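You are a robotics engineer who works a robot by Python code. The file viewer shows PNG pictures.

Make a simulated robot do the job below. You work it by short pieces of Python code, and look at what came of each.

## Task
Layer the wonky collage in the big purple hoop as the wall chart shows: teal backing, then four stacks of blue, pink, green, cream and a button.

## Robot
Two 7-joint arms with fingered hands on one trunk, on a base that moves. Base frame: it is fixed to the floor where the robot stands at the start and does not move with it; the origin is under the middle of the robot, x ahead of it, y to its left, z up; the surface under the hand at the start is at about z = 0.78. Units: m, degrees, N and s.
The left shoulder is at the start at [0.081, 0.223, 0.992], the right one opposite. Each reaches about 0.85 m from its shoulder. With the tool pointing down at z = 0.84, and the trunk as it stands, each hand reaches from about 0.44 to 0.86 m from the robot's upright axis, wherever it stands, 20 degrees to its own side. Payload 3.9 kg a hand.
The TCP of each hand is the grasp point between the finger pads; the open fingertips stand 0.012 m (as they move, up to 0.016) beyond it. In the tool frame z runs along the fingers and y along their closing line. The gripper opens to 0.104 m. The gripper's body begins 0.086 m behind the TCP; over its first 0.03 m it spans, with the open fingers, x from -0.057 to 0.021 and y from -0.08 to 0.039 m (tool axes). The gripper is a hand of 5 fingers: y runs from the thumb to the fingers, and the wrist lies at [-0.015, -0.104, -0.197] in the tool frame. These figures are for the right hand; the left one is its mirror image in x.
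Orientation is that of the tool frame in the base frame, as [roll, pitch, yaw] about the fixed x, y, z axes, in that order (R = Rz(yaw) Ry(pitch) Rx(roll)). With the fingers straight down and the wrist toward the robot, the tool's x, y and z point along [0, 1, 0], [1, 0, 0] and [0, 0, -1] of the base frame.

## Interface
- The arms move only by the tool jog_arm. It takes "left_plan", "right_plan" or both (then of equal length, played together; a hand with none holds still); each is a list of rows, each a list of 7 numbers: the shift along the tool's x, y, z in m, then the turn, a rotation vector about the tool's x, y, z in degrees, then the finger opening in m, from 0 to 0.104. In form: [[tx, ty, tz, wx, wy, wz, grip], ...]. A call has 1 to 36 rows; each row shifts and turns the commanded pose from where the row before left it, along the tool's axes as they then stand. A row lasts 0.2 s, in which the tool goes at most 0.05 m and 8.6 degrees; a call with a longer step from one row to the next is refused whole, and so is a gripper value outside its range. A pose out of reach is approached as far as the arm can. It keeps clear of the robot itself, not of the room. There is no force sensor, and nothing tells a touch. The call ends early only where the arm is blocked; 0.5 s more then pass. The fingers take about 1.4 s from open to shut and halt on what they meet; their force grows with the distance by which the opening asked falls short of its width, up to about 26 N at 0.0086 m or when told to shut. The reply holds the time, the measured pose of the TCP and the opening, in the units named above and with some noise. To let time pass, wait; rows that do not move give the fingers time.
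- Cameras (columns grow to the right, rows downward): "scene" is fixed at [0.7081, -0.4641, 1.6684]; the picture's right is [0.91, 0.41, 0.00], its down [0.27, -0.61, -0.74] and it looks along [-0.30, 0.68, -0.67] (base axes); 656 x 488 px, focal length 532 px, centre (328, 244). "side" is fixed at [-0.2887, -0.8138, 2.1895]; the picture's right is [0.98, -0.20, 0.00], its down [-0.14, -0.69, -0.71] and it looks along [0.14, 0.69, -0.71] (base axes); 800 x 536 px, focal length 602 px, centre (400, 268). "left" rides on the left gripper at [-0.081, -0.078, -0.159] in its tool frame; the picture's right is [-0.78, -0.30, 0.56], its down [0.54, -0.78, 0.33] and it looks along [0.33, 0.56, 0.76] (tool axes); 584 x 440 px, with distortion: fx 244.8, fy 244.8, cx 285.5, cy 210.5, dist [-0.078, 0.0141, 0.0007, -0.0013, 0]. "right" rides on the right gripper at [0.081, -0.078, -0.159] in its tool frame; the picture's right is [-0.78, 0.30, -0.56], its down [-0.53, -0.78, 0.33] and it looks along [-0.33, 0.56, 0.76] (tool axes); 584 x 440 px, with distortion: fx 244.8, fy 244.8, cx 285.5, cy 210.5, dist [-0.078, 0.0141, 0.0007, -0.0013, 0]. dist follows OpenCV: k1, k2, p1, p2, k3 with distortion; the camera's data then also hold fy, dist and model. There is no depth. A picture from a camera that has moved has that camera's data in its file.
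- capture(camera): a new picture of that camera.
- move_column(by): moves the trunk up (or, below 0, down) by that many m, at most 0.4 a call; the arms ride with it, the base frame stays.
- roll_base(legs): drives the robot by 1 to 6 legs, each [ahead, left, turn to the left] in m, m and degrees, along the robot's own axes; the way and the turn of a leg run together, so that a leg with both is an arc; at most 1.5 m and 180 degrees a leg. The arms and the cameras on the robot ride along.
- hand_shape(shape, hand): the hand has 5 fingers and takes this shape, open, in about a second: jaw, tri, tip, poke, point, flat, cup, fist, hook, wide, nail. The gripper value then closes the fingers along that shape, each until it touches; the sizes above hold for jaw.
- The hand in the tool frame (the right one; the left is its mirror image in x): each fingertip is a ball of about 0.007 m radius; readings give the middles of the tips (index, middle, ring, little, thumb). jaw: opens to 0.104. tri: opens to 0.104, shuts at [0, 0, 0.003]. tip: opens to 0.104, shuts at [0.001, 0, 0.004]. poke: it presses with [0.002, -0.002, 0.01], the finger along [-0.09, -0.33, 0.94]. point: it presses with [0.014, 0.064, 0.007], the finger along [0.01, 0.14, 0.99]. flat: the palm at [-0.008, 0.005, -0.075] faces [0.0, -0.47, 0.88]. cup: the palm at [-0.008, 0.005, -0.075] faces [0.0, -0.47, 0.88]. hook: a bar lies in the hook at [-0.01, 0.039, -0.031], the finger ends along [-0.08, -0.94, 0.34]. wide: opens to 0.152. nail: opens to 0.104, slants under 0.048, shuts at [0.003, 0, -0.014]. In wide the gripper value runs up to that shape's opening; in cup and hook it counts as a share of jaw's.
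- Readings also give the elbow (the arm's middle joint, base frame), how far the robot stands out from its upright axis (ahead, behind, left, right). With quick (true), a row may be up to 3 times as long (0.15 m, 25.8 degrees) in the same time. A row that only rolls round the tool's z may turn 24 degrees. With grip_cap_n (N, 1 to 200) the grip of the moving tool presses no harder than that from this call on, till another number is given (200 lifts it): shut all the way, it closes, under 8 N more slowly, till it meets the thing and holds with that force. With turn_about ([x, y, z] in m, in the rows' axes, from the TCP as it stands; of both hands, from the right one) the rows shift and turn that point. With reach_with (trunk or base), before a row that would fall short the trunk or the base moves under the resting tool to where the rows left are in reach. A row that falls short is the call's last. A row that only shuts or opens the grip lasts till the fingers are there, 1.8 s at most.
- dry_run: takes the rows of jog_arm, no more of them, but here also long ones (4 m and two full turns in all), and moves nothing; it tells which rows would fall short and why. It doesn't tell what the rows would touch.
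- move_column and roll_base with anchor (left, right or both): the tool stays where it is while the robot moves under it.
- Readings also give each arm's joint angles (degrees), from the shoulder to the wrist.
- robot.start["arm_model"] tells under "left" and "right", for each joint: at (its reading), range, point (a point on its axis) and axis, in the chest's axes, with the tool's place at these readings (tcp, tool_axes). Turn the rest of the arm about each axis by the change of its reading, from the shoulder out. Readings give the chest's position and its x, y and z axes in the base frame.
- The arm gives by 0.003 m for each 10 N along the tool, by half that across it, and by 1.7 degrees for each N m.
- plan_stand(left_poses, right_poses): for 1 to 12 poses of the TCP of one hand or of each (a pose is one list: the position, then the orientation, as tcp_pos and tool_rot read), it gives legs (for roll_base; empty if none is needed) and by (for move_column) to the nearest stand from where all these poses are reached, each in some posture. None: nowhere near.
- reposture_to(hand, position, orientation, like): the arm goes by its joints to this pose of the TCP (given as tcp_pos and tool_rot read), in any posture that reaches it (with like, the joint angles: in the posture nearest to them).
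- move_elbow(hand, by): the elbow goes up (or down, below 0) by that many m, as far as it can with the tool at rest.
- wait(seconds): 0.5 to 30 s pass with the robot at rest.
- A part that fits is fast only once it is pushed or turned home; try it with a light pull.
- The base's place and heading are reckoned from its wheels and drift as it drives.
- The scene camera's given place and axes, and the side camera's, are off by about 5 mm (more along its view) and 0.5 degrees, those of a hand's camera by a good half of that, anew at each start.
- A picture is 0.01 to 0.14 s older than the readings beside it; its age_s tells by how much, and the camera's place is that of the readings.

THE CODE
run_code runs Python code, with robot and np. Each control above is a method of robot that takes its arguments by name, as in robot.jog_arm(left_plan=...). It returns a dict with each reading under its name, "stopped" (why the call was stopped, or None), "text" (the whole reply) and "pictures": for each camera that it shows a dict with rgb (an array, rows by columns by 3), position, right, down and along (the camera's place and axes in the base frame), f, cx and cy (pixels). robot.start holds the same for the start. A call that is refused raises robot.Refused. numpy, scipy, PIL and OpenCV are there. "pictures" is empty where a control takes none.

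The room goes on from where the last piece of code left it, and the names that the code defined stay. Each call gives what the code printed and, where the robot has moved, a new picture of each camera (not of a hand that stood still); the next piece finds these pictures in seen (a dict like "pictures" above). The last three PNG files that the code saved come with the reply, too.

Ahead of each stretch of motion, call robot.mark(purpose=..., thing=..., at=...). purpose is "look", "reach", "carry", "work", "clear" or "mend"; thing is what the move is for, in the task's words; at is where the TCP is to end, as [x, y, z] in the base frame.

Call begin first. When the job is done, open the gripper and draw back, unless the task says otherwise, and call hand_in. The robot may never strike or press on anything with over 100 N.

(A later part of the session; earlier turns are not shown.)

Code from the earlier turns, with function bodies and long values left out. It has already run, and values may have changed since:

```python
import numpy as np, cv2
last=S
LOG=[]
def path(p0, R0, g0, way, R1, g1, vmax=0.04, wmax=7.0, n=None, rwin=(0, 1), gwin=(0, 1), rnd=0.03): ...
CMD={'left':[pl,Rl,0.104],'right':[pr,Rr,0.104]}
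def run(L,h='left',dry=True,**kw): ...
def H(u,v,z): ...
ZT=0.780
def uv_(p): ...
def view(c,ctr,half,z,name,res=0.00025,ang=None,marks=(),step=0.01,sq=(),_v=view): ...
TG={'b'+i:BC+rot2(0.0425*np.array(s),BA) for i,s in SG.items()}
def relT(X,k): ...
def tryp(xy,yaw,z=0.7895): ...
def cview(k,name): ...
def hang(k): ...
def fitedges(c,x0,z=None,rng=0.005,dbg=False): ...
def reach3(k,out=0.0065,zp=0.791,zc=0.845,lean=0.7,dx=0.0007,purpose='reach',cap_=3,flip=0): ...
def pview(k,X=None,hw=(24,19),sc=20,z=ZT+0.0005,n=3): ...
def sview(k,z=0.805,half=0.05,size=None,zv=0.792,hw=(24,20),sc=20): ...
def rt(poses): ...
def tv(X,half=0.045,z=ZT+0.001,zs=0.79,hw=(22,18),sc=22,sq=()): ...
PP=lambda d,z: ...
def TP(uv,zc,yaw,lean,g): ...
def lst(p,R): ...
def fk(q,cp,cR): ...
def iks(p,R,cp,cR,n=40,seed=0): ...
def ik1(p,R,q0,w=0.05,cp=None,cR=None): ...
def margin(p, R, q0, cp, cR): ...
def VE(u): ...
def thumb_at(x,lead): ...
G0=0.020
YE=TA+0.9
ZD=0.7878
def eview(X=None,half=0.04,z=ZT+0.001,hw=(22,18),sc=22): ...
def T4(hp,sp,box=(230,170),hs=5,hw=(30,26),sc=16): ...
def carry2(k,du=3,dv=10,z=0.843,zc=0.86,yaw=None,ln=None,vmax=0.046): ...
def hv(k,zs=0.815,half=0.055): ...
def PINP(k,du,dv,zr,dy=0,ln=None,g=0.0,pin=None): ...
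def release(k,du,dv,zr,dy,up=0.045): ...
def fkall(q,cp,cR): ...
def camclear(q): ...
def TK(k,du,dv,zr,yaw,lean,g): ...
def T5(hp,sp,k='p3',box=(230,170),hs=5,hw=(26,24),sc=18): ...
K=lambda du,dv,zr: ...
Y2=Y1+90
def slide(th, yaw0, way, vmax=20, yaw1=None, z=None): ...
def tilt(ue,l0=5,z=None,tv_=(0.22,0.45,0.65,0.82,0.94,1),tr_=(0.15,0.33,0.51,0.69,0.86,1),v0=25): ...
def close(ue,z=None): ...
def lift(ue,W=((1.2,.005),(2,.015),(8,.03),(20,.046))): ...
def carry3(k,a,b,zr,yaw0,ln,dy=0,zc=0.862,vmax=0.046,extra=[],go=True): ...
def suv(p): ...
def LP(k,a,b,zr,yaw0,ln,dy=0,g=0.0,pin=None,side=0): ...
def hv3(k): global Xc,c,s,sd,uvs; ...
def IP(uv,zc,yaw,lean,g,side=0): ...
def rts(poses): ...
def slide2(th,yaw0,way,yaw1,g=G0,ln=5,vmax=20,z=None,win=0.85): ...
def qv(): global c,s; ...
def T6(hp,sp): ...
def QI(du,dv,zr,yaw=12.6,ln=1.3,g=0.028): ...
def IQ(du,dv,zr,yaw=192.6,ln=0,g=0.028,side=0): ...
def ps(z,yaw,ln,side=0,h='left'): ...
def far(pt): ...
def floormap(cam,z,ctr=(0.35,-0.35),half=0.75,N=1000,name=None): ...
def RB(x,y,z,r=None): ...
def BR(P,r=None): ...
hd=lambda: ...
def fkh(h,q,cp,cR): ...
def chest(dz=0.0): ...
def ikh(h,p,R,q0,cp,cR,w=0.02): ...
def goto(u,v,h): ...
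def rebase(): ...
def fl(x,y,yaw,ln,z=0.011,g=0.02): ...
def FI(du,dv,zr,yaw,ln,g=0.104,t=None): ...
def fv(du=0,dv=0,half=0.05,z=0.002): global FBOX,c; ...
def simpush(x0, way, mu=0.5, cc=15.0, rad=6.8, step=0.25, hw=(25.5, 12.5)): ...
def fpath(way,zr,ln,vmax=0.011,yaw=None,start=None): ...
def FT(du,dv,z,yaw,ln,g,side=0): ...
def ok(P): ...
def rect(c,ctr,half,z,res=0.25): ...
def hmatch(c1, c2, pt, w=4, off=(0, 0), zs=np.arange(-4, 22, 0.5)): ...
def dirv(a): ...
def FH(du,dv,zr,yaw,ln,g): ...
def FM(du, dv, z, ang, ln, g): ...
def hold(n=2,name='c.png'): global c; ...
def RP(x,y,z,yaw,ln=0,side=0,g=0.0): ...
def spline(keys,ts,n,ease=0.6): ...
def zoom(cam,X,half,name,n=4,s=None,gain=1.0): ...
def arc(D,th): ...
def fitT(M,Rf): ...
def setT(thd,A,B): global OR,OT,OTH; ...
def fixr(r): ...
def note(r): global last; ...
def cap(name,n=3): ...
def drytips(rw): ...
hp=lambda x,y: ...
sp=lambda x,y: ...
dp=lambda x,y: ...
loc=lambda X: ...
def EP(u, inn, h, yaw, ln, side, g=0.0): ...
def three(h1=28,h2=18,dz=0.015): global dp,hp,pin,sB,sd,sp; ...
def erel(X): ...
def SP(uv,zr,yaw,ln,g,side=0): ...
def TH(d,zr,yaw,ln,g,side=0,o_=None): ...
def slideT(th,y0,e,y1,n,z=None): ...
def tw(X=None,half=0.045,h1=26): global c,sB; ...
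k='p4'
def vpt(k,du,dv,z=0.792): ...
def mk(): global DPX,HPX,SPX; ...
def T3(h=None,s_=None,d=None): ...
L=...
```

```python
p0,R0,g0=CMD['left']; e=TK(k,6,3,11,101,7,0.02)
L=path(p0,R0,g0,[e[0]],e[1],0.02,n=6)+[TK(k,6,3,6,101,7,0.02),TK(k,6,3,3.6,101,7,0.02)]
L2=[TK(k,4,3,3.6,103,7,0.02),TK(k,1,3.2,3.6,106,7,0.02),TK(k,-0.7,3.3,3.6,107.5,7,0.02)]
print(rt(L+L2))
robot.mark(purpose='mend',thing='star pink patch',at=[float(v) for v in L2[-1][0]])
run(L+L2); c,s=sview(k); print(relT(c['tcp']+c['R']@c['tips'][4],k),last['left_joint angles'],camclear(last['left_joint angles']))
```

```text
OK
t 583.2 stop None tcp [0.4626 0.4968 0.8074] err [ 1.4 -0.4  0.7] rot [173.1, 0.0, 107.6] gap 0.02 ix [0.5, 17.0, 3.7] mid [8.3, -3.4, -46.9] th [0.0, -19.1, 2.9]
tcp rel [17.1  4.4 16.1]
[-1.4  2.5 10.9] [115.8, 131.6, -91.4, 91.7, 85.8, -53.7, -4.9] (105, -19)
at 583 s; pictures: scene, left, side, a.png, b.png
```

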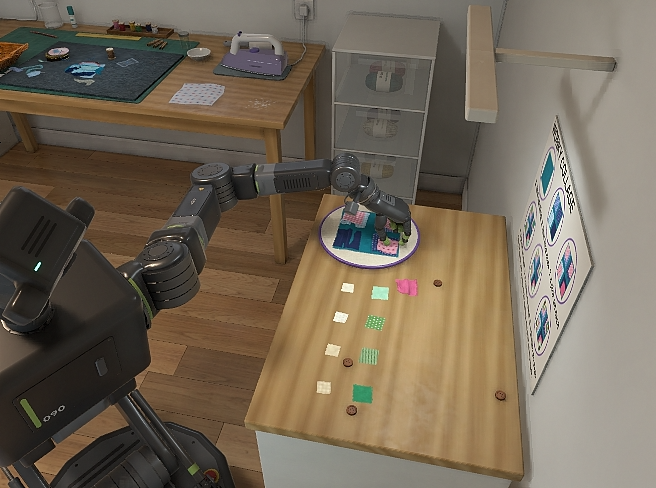

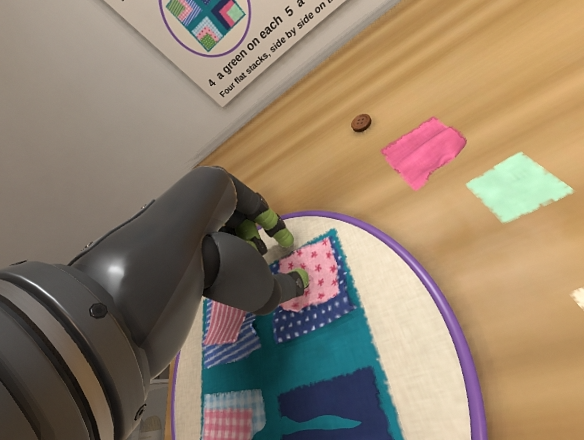

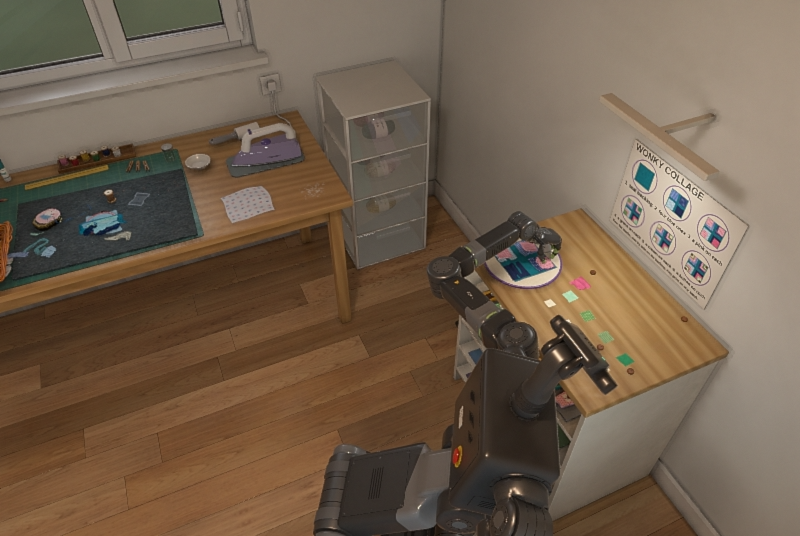

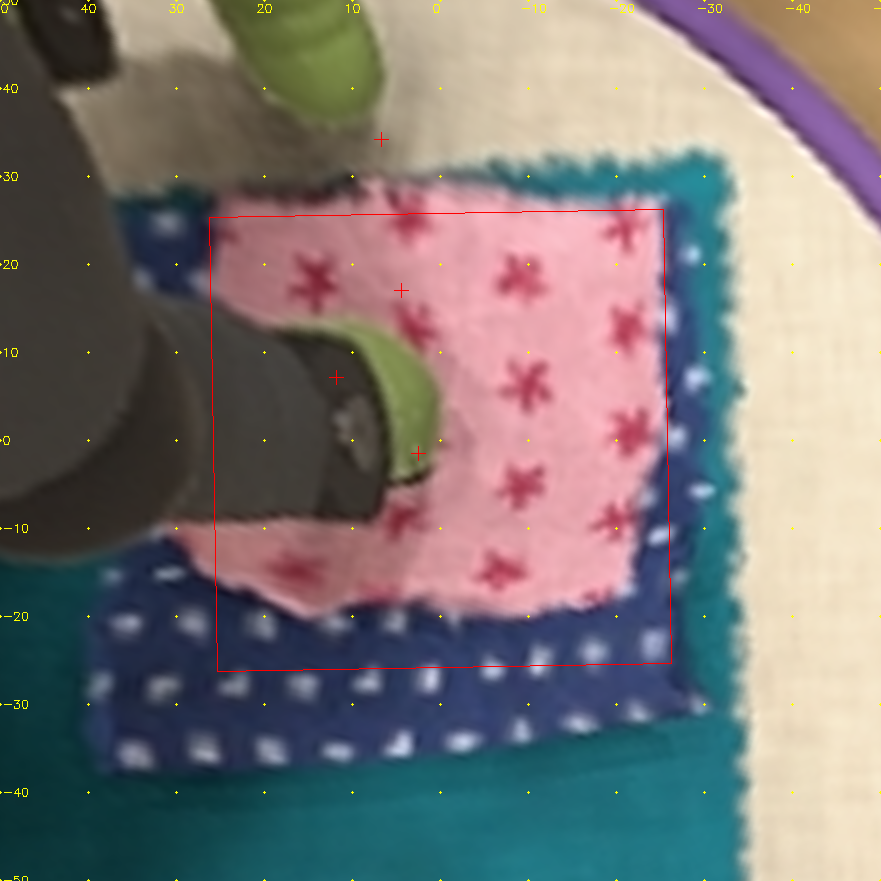

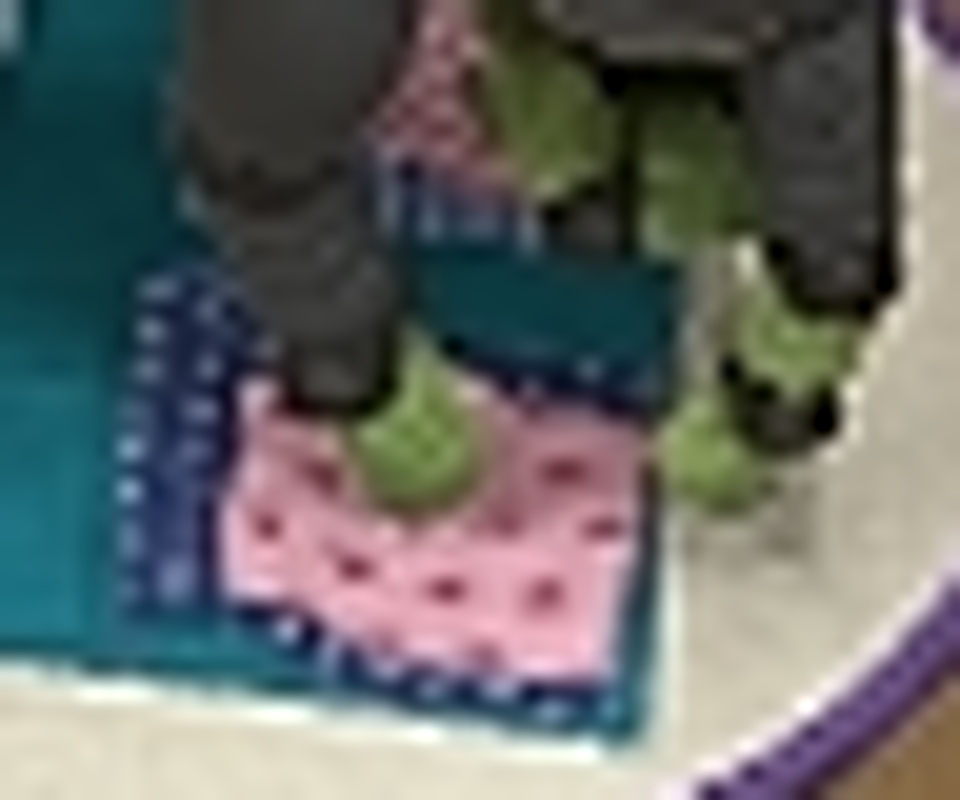

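```python
L=[TK(k,-0.7,3.3,8,107.5,7,0.02),TK(k,1,1,19,106,7,0.02),TK(k,7,-5,33,101,7,0.02),TK(k,12,-10,40,97,6,0.02)]
robot.mark(purpose='clear',thing='star pink patch',at=[float(v) for v in L[-1][0]])
run(L); c,s=sview(k,hw=(30,24),sc=17)
view(c,np.array(H(0.111,-0.156,0)),0.045,ZT+0.001,'c.png',res=0.045/440); print(uv_(c['position']),c['position'][2])
```

```text
t 584.7 stop None tcp [0.4775 0.4836 0.8437] err [ 0.2 -0.3  0.9] rot [174.0, 0.5, 96.9] gap 0.02 ix [0.5, 17.0, 3.7] mid [8.3, -3.4, -46.9] th [0.0, -19.1, 2.9]
tcp rel [ 29.3 -12.4  52.4]
[ -18.8 -130.2] 0.9940458645140595
at 585 s; pictures: scene, left, side, a.png, b.png, c.png
```

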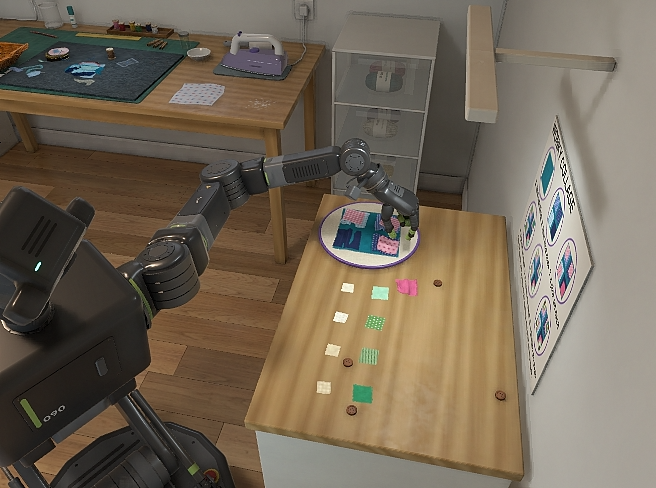

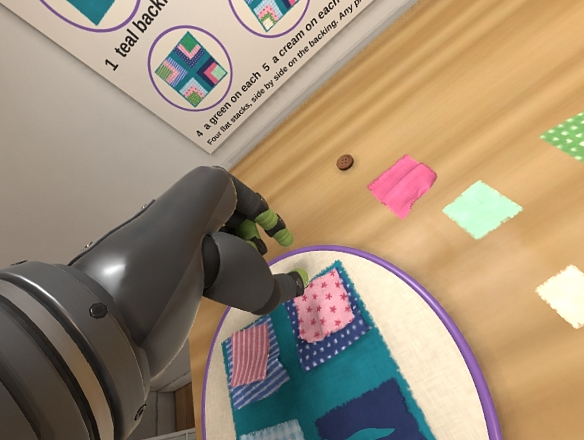

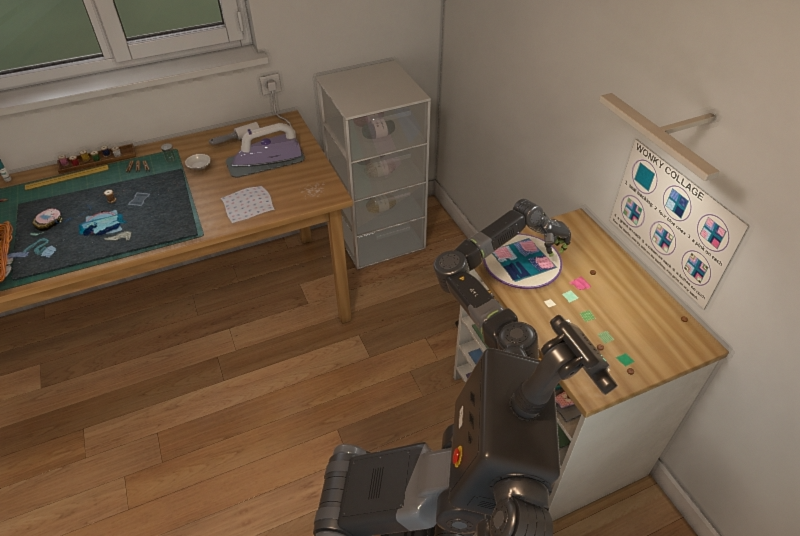

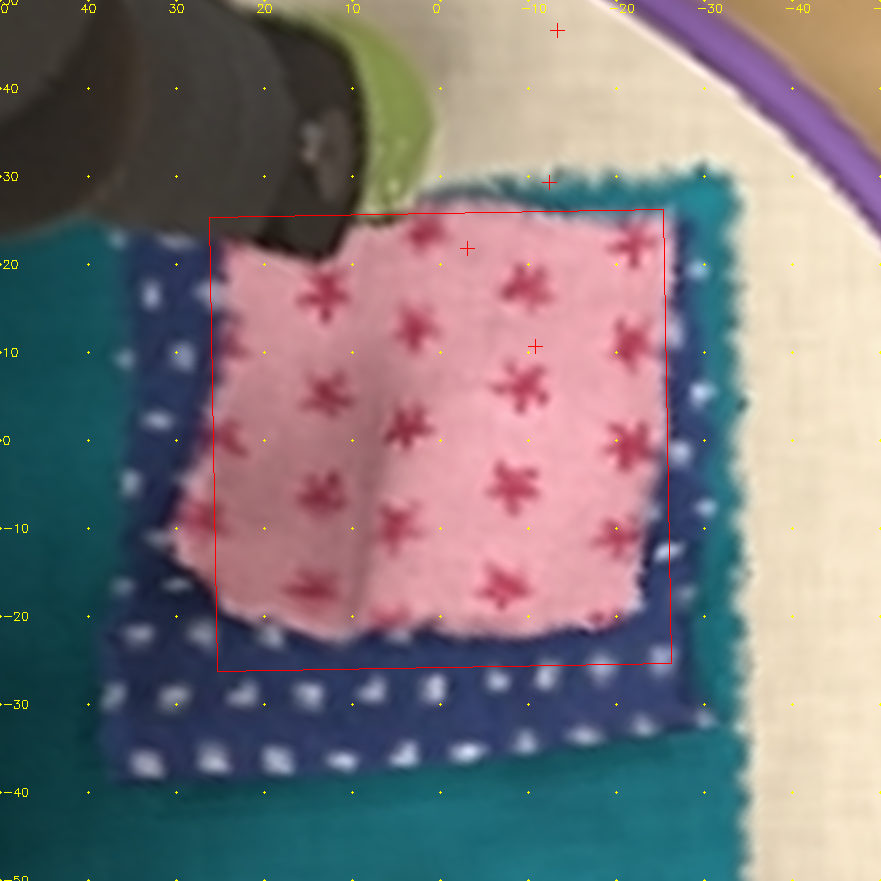

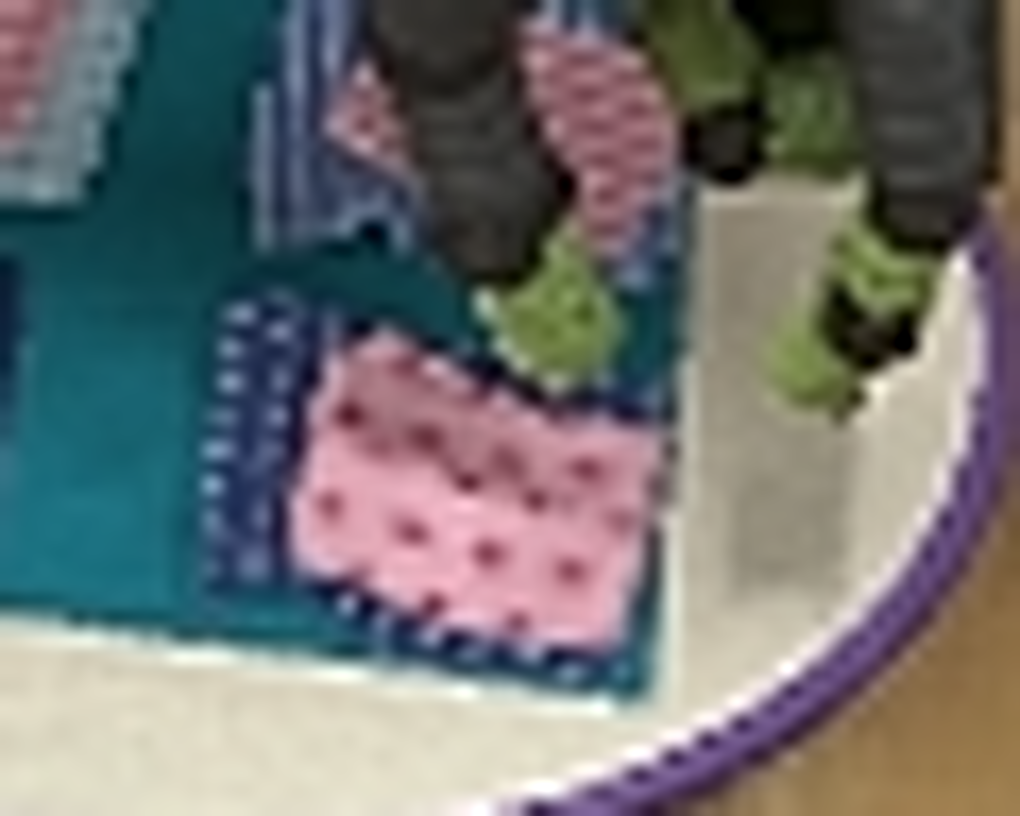

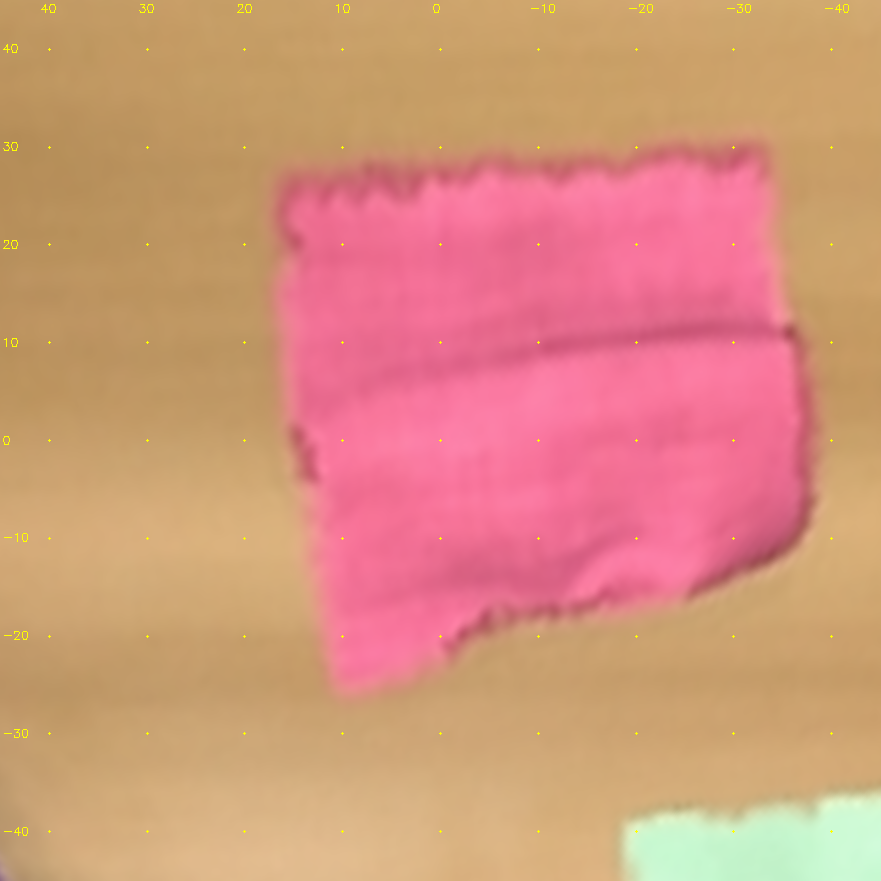

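```python
def chestnow():
    cp=OR@np.array(last['chest position'])+OT; cR=OR@np.array(last['chest axes']).T; return cp,cR
def simq(L,q=None,w=0.02):
    cp,cR=chestnow(); q=np.array(last['left_joint angles'] if q is None else q,float); out=[]
    for p,R,g in L:
        q,e=ikh('left',p,R,q,cp,cR,w); J,_,_=fkh('left',q,cp,cR); out.append((q.round(0),round(e,1),camclear(q),round(J[3][2],3)))
    return out
p0,R0,g0=CMD['left']; th=np.array([116.,-173.])
for sd_ in (0,8,14):
    e=TH((0,0),12,16,5,0.02,sd_,o_=th); L=path(p0,R0,g0,[e[0]],e[1],0.02); print(sd_,simq(L)[-1],rt(L))
print([ (r['left_joint angles'],camclear(r['left_joint angles']),r['left_tcp_pos'],r['left_tool_rot']) for r in LOG if 'left_joint angles' in r and r['left_tcp_pos'][1]>0.27 and r['left_tcp_pos'][2]>0.7 and -5<r['left_tool_rot'][2]<30][-6:])
```

```text
0 (array([ 125.,   98., -106.,   58.,  127.,  -96.,  -93.]), np.float64(0.0), (38, 100), np.float64(0.98)) OK
8 (array([ 128.,  105., -105.,   67.,  123.,  -90.,  -93.]), np.float64(0.0), (47, 96), np.float64(0.965)) OK
14 (array([ 130.,  109., -104.,   72.,  121.,  -86.,  -95.]), np.float64(0.0), (54, 92), np.float64(0.952)) OK
[([-43.6, 74.6, 91.1, 55.6, 58.7, -109.0, -114.7], (45, 97), [0.4246, 0.5919, 0.8424], [-138.2, -0.2, 12.7]), ([-44.9, 71.2, 83.3, 63.7, 65.5, -104.8, -100.7], (29, 103), [0.4314, 0.5622, 0.8077], [-138.1, -0.1, 18.9]), ([-44.7, 70.9, 83.4, 64.5, 65.6, -105.2, -99.5], (27, 103), [0.4307, 0.5605, 0.8081], [-138.1, 0.0, 19.6]), ([-43.6, 72.0, 86.2, 70.1, 65.4, -111.1, -94.6], (13, 106), [0.4411, 0.5323, 0.8382], [-138.2, -0.1, 19.7]), ([-35.5, 84.8, 55.8, 67.1, 126.1, -91.0, -83.8], (46, 96), [0.5873, 0.2907, 0.8167], [175.1, 0.3, 12.2]), ([-35.4, 82.6, 55.7, 70.3, 125.3, -89.2, -83.4], (49, 95), [0.5834, 0.2853, 0.7957], [175.1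, 0.2, 12.1])]
at 585 s; pictures: scene, side
```

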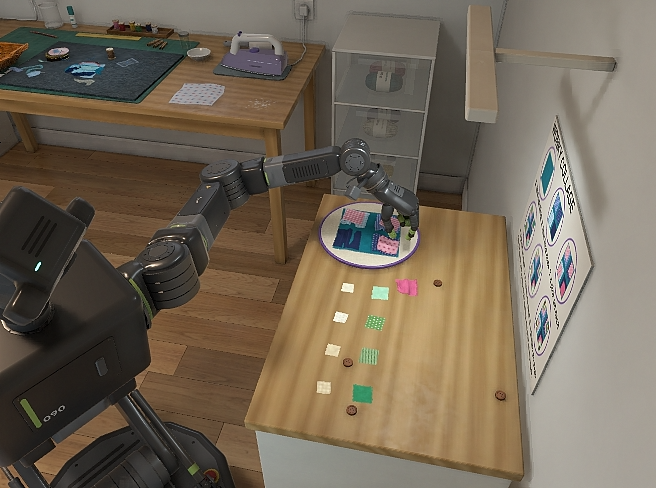

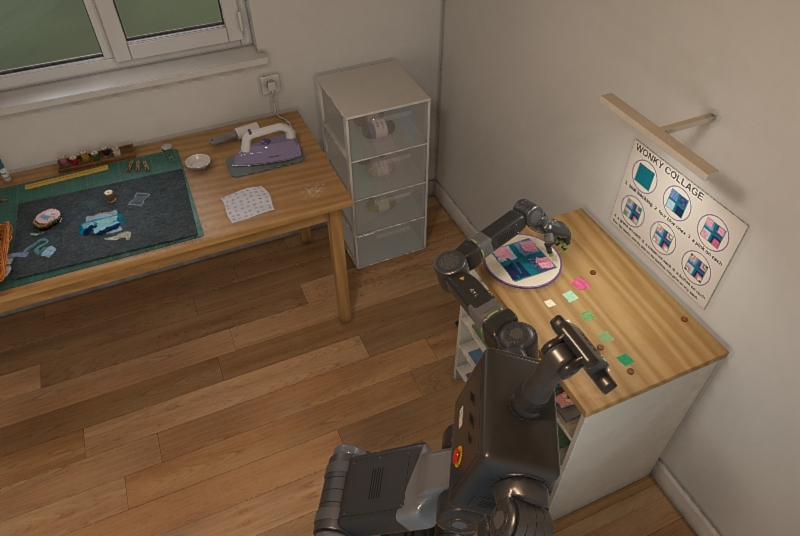

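```python
e=TH((0,0),14,16,5,0.02,14,o_=th); L=path(p0,R0,g0,[e[0]+[0,0,0.018],e[0]],e[1],0.02,wmax=7.8); print(len(L))
robot.mark(purpose='reach',thing='plain pink patch',at=[float(v) for v in TH((0,0),1,16,5,0.02,14,o_=th)[0]])
run(L); print(last['left_joint angles'],camclear(last['left_joint angles']),last['left_elbow'])
XT=np.array(H(0.114,-0.167,0)); tw()
```

```text
14
t 587.8 stop None tcp [0.5414 0.3592 0.8051] err [ 2.2 -2.  -0.3] rot [174.5, -14.0, 17.4] gap 0.02 ix [0.5, 17.0, 3.7] mid [8.3, -3.4, -46.9] th [0.0, -19.1, 2.9]
[125.9, 109.5, -99.8, 73.8, 122.8, -85.3, -94.1] (55, 92) [0.1944, 0.3584, 0.9547]
ctr [ 114. -167.] index [  6.3 -42.1] 16.6 thumb [ 2.9 -6.2] 13.9 cam [-119.7   55.2] 152
at 588 s; pictures: scene, left, side, a.png, b.png
```

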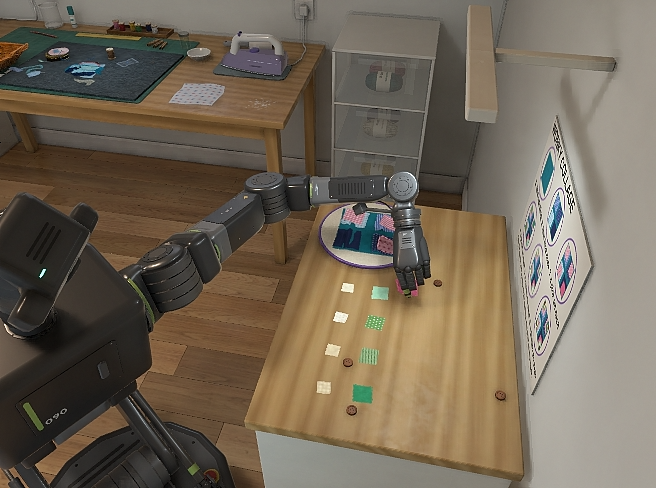

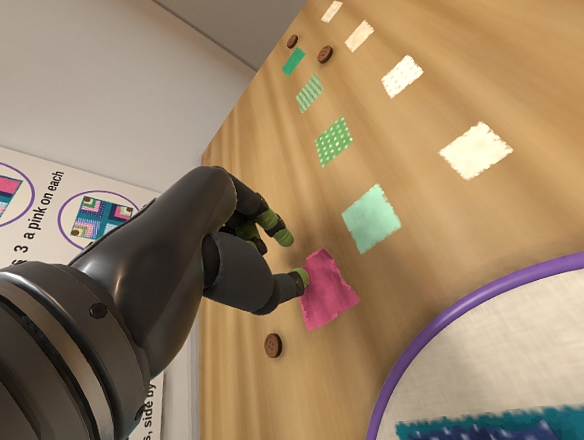

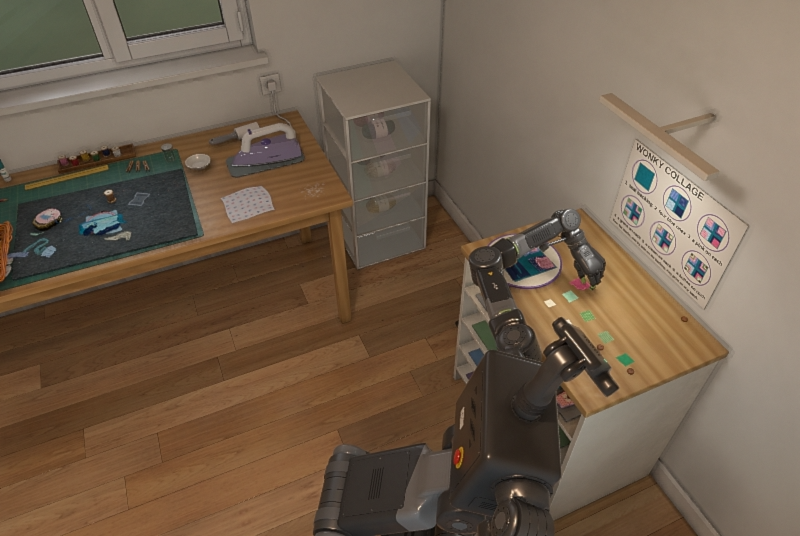

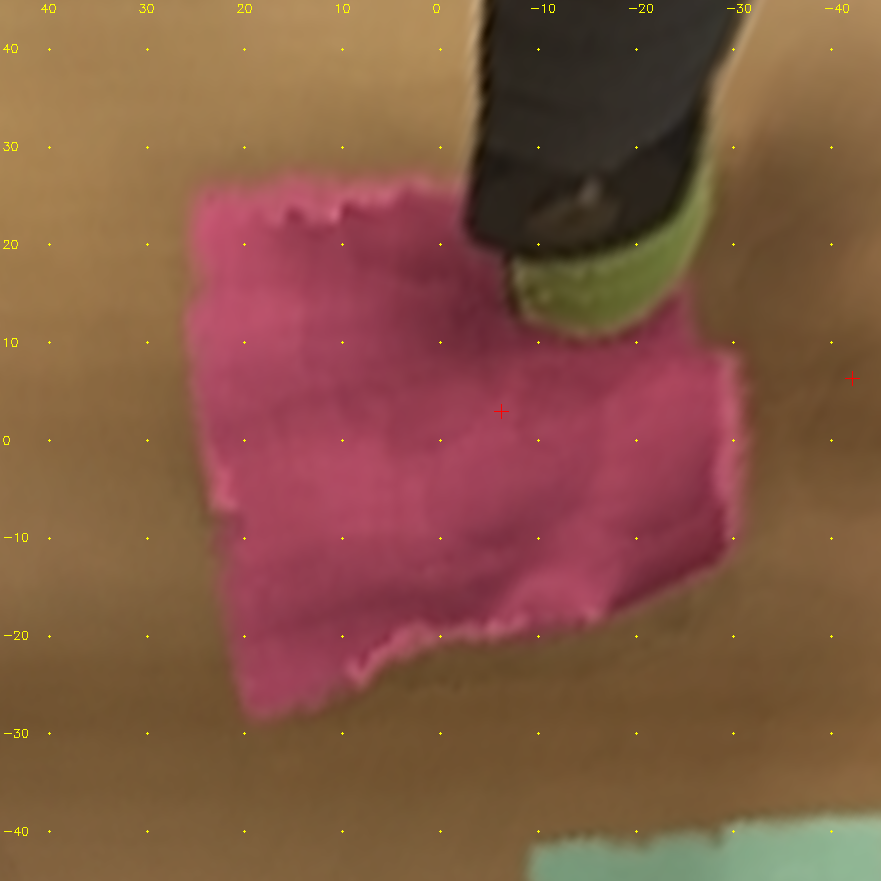

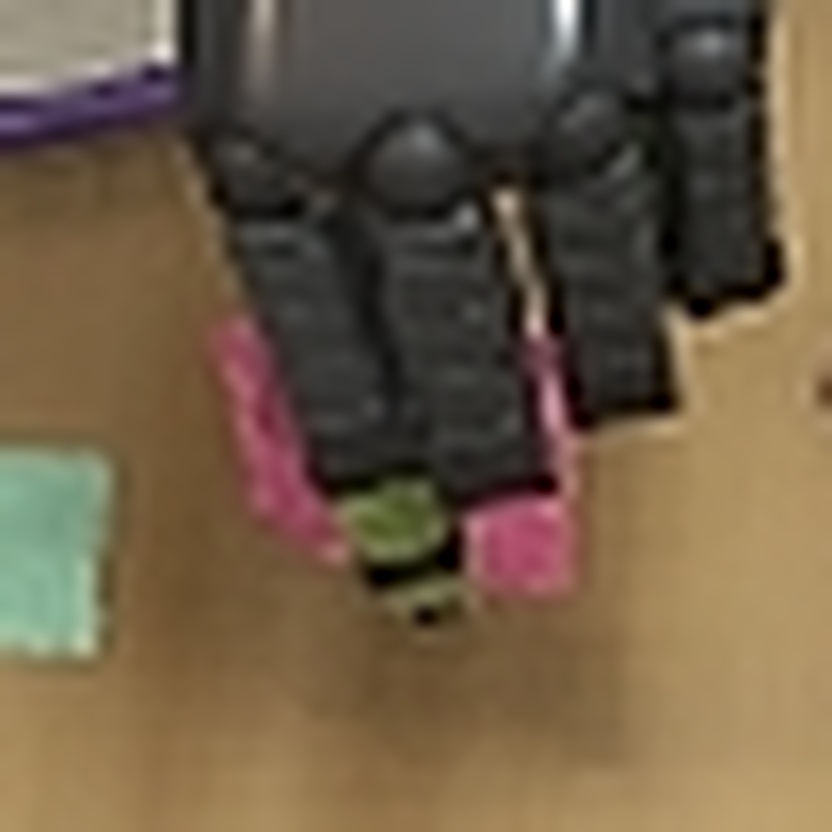

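```python
def slideP(th,y0,way,y1,s0=0,vmax=26,z=None,rw=(0,0.85),ln=5):
    z=ZD if z is None else z; I=np.eye(3)
    W=[np.r_[np.array(w,float)/1000,0] for w in [th]+list(way)]
    Ln=sum(np.linalg.norm(a-b) for a,b in zip(W,W[1:]))*1000
    n=int(max(3,np.ceil(1.35*Ln/vmax),np.ceil(1.35*np.hypot(y1-y0,s0)/7.8/(rw[1]-rw[0]))))
    P=path(W[0],I,0,W[1:],I,1.0,n=n,gwin=rw)
    return [TH((0,0),(z-ZT-0.007)*1000,y0+(y1-y0)*q[2],ln,G0,s0*(1-q[2]),o_=q[0][:2]*1000) for q in P]
th=np.array([114.8,-174.2]); ue=150
L=[TH((0,0),z,17.5,5,0.02,14,o_=th) for z in (8,3,0.8)]+slideP(th,17.5,[(140,-270),(ue,VE(ue)+27)],YE,14,rw=(0.15,0.9))
print(len(L),[x[2] for x in simq(L)][::3])
robot.mark(purpose='carry',thing='plain pink patch',at=[float(v) for v in L[-1][0]])
run(L); print(last['left_joint angles'],camclear(last['left_joint angles']),last['left_elbow']); tw(np.array(H(ue/1000,(VE(ue)+28)/1000,0)))
```

```text
22 [(58, 90), (61, 88), (69, 82), (76, 75), (85, 65), (92, 54), (96, 47), (99, 40)]
t 592.5 stop None tcp [0.6471 0.0116 0.7926] err [ 1.3 -1.6  0.3] rot [175.0, -0.1, 13.0] gap 0.0226 ix [0.5, 17.0, 3.7] mid [8.3, -3.4, -46.9] th [0.0, -18.6, 2.4]
[122.0, 72.4, -114.8, 90.1, 129.2, -53.6, -55.7] (100, 37) [0.3768, 0.2888, 1.0221]
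ctr [ 150.  -534.5] index [  2.6 -36.3] 3.6 thumb [ 1.3 -0.8] 1.7 cam [-81.1  69.9] 164
at 593 s; pictures: scene, left, side, a.png, b.png
```

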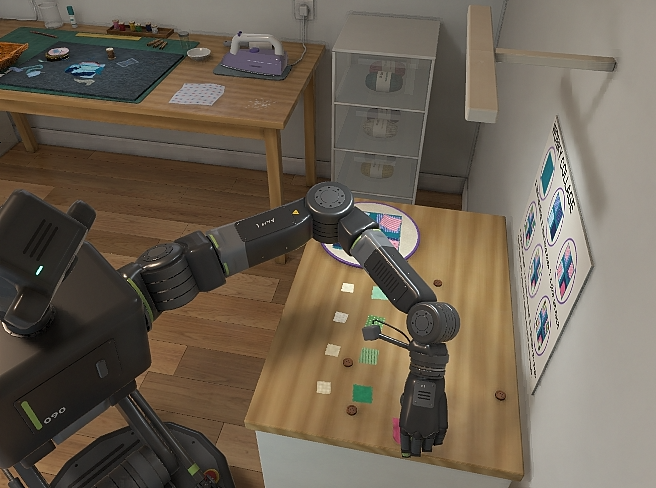

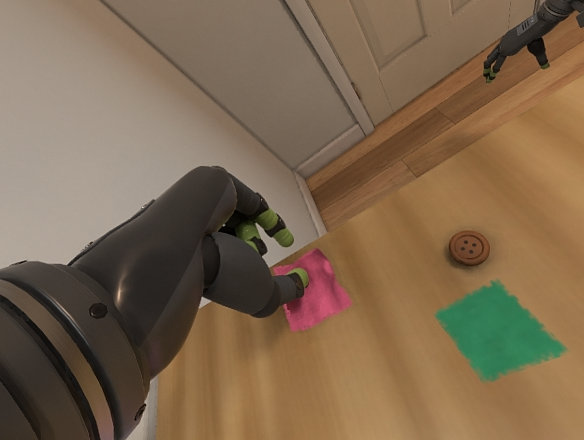

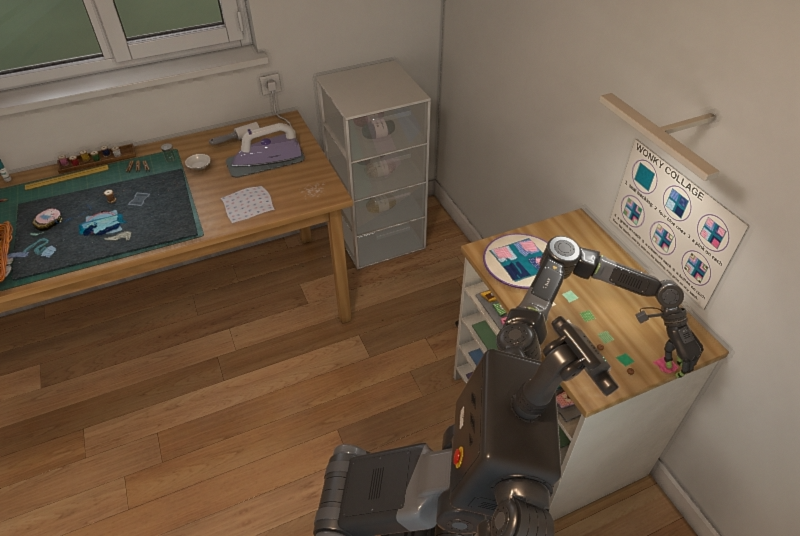

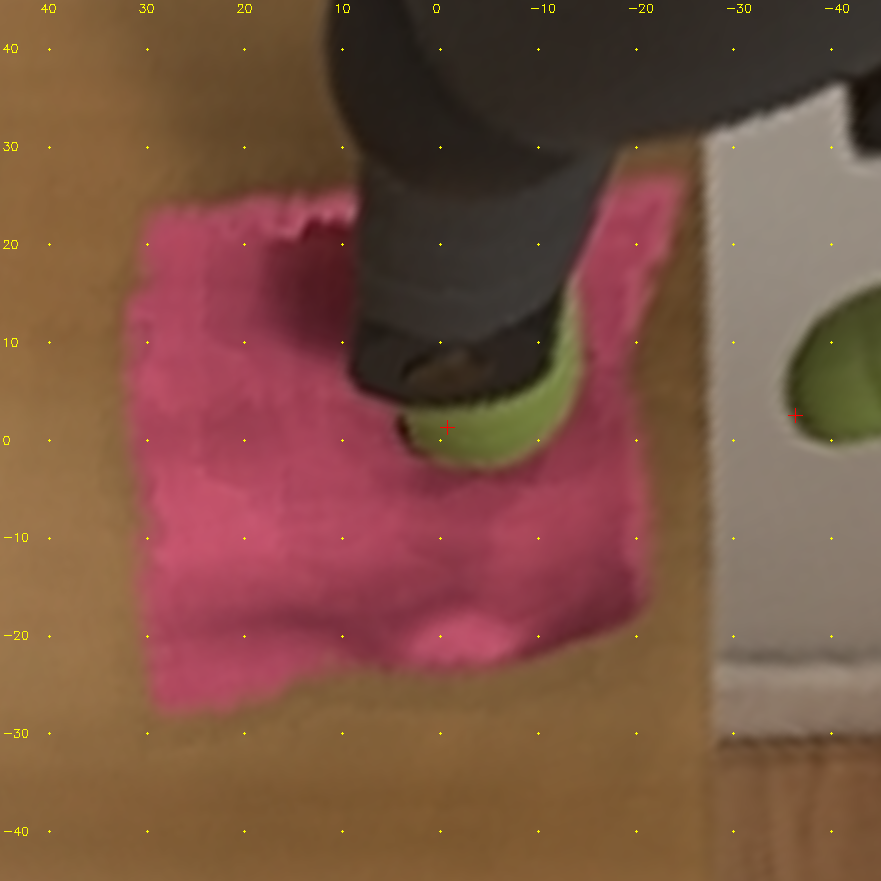

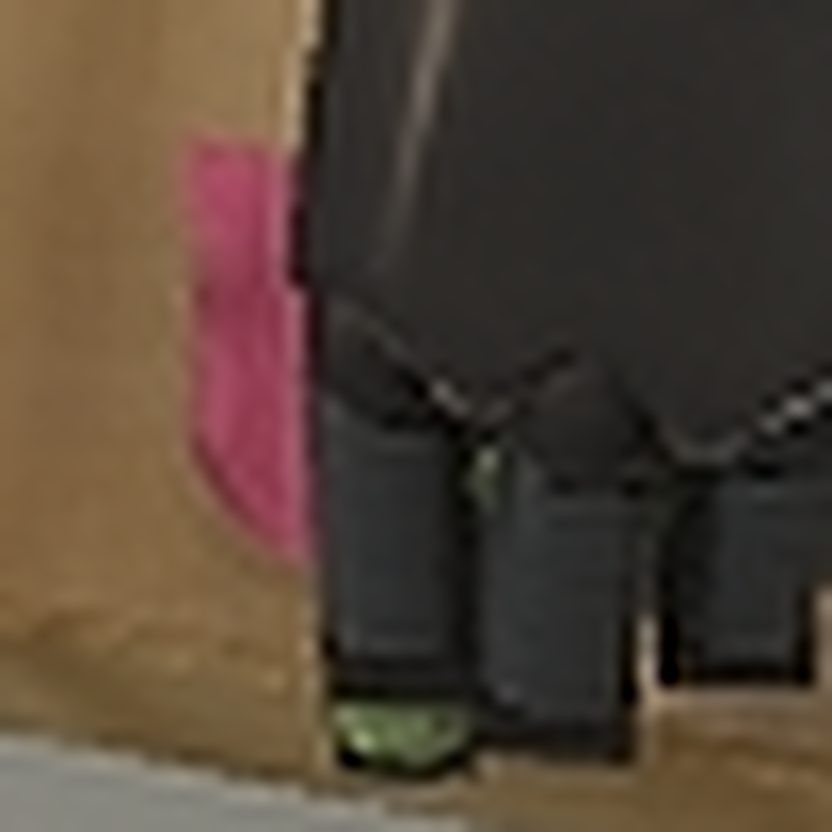

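```python
L=tilt(ue,v0=27); print(rt(L+close(ue)+lift(ue)))
run(L); c,s=eview(); print(last['left_joint angles'],camclear(last['left_joint angles']))
```

```text
OK
t 594.1 stop None tcp [ 0.6531 -0.011   0.7789] err [ 2.7 -1.9  0.7] rot [-137.7, -0.1, 12.8] gap 0.0187 ix [0.5, 17.0, 3.7] mid [8.3, -3.4, -46.9] th [0.1, -18.1, 4.2]
thumb [ 152.2 -560.6] in from edge 1.9 z 8.5 | index [ 153.1 -586.9] -14.7
[125.7, 40.5, -125.1, 78.1, 108.0, -78.2, -28.3] (100, 37)
at 594 s; pictures: scene, left, side, a.png, b.png
```

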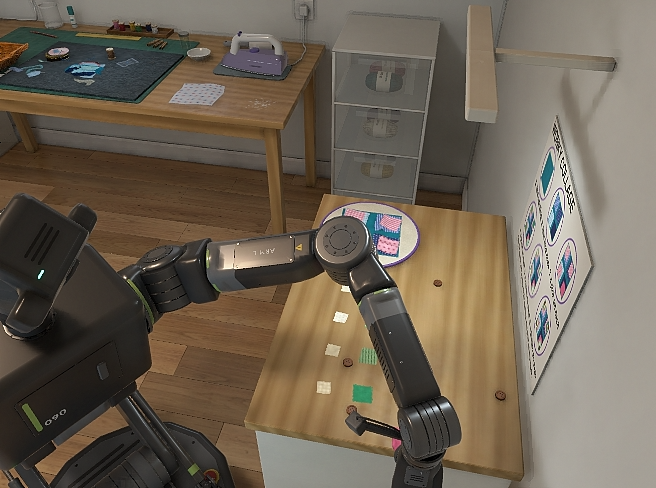

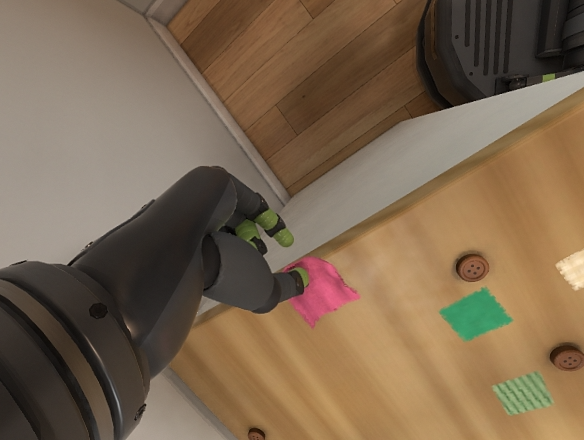

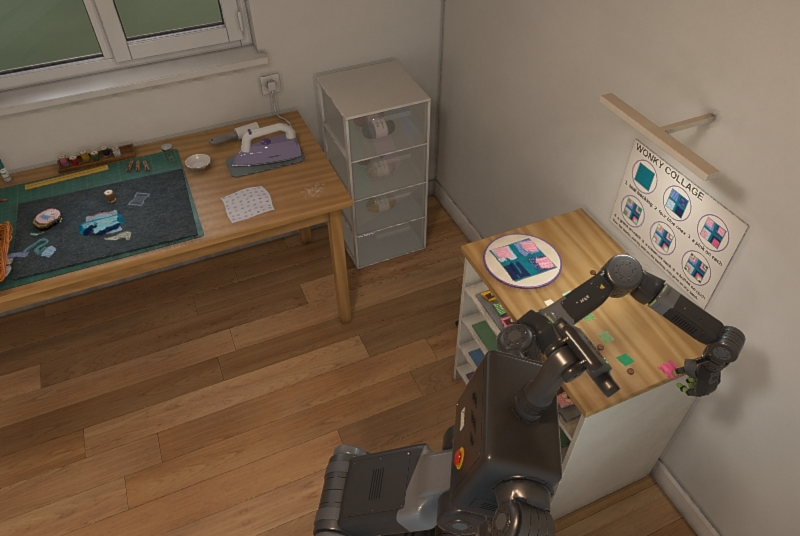

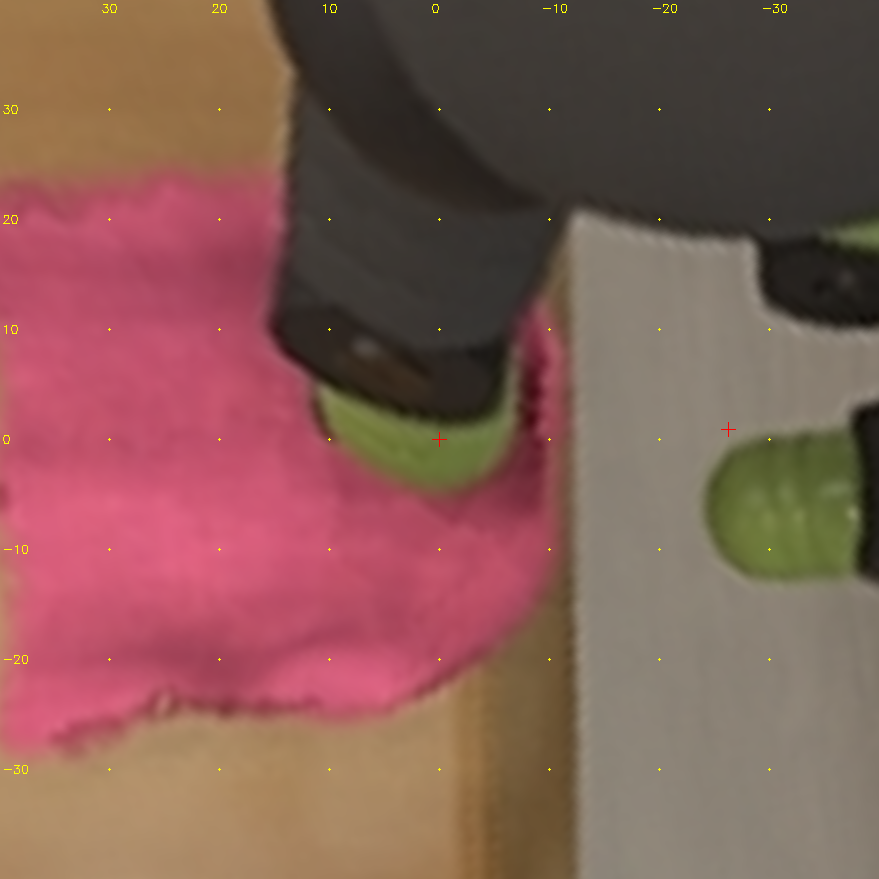

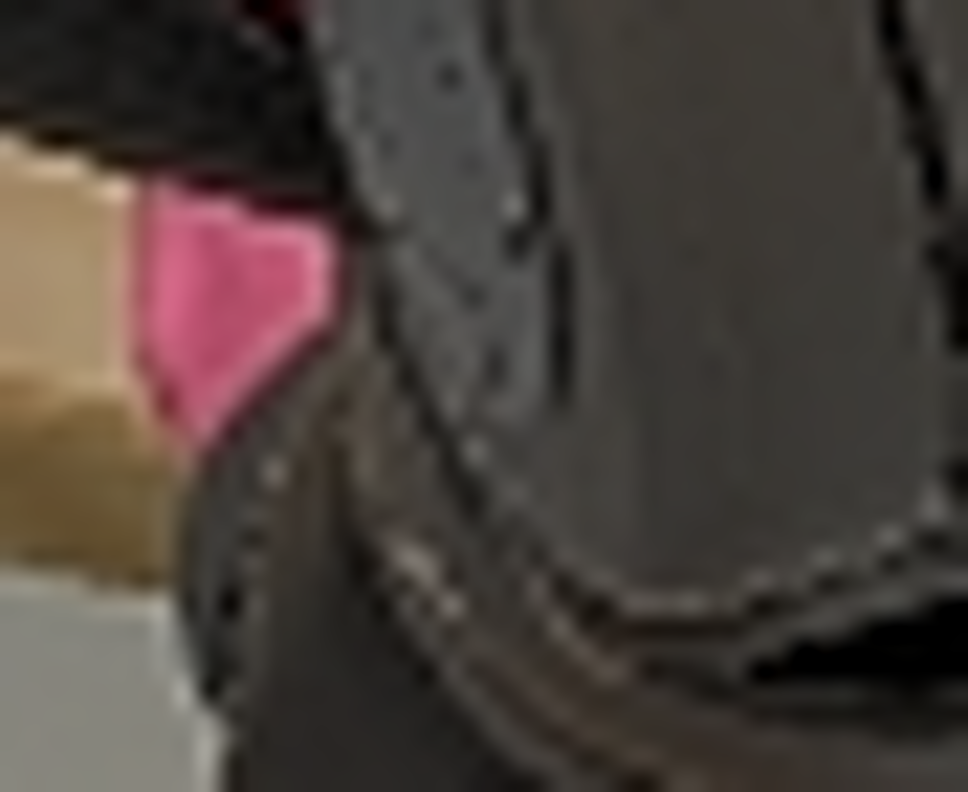

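```python
run(close(ue)+lift(ue),grip_cap_n=8); hold(3,'c.png'); sd=zoom('side',c['tcp']-[0,0,0.02],18,'b.png',gain=1.3)
```

```text
t 597.2 stop None tcp [0.6469 0.0166 0.8298] err [ 1.7  0.9 -1. ] rot [-137.9, -0.1, 12.8] gap 0.0 ix [-1.8, 5.6, 5.6] mid [9.3, -3.7, -49.5] th [1.2, -5.4, 3.8]
at 602 s; pictures: scene, left, side, c.png, b.png
```

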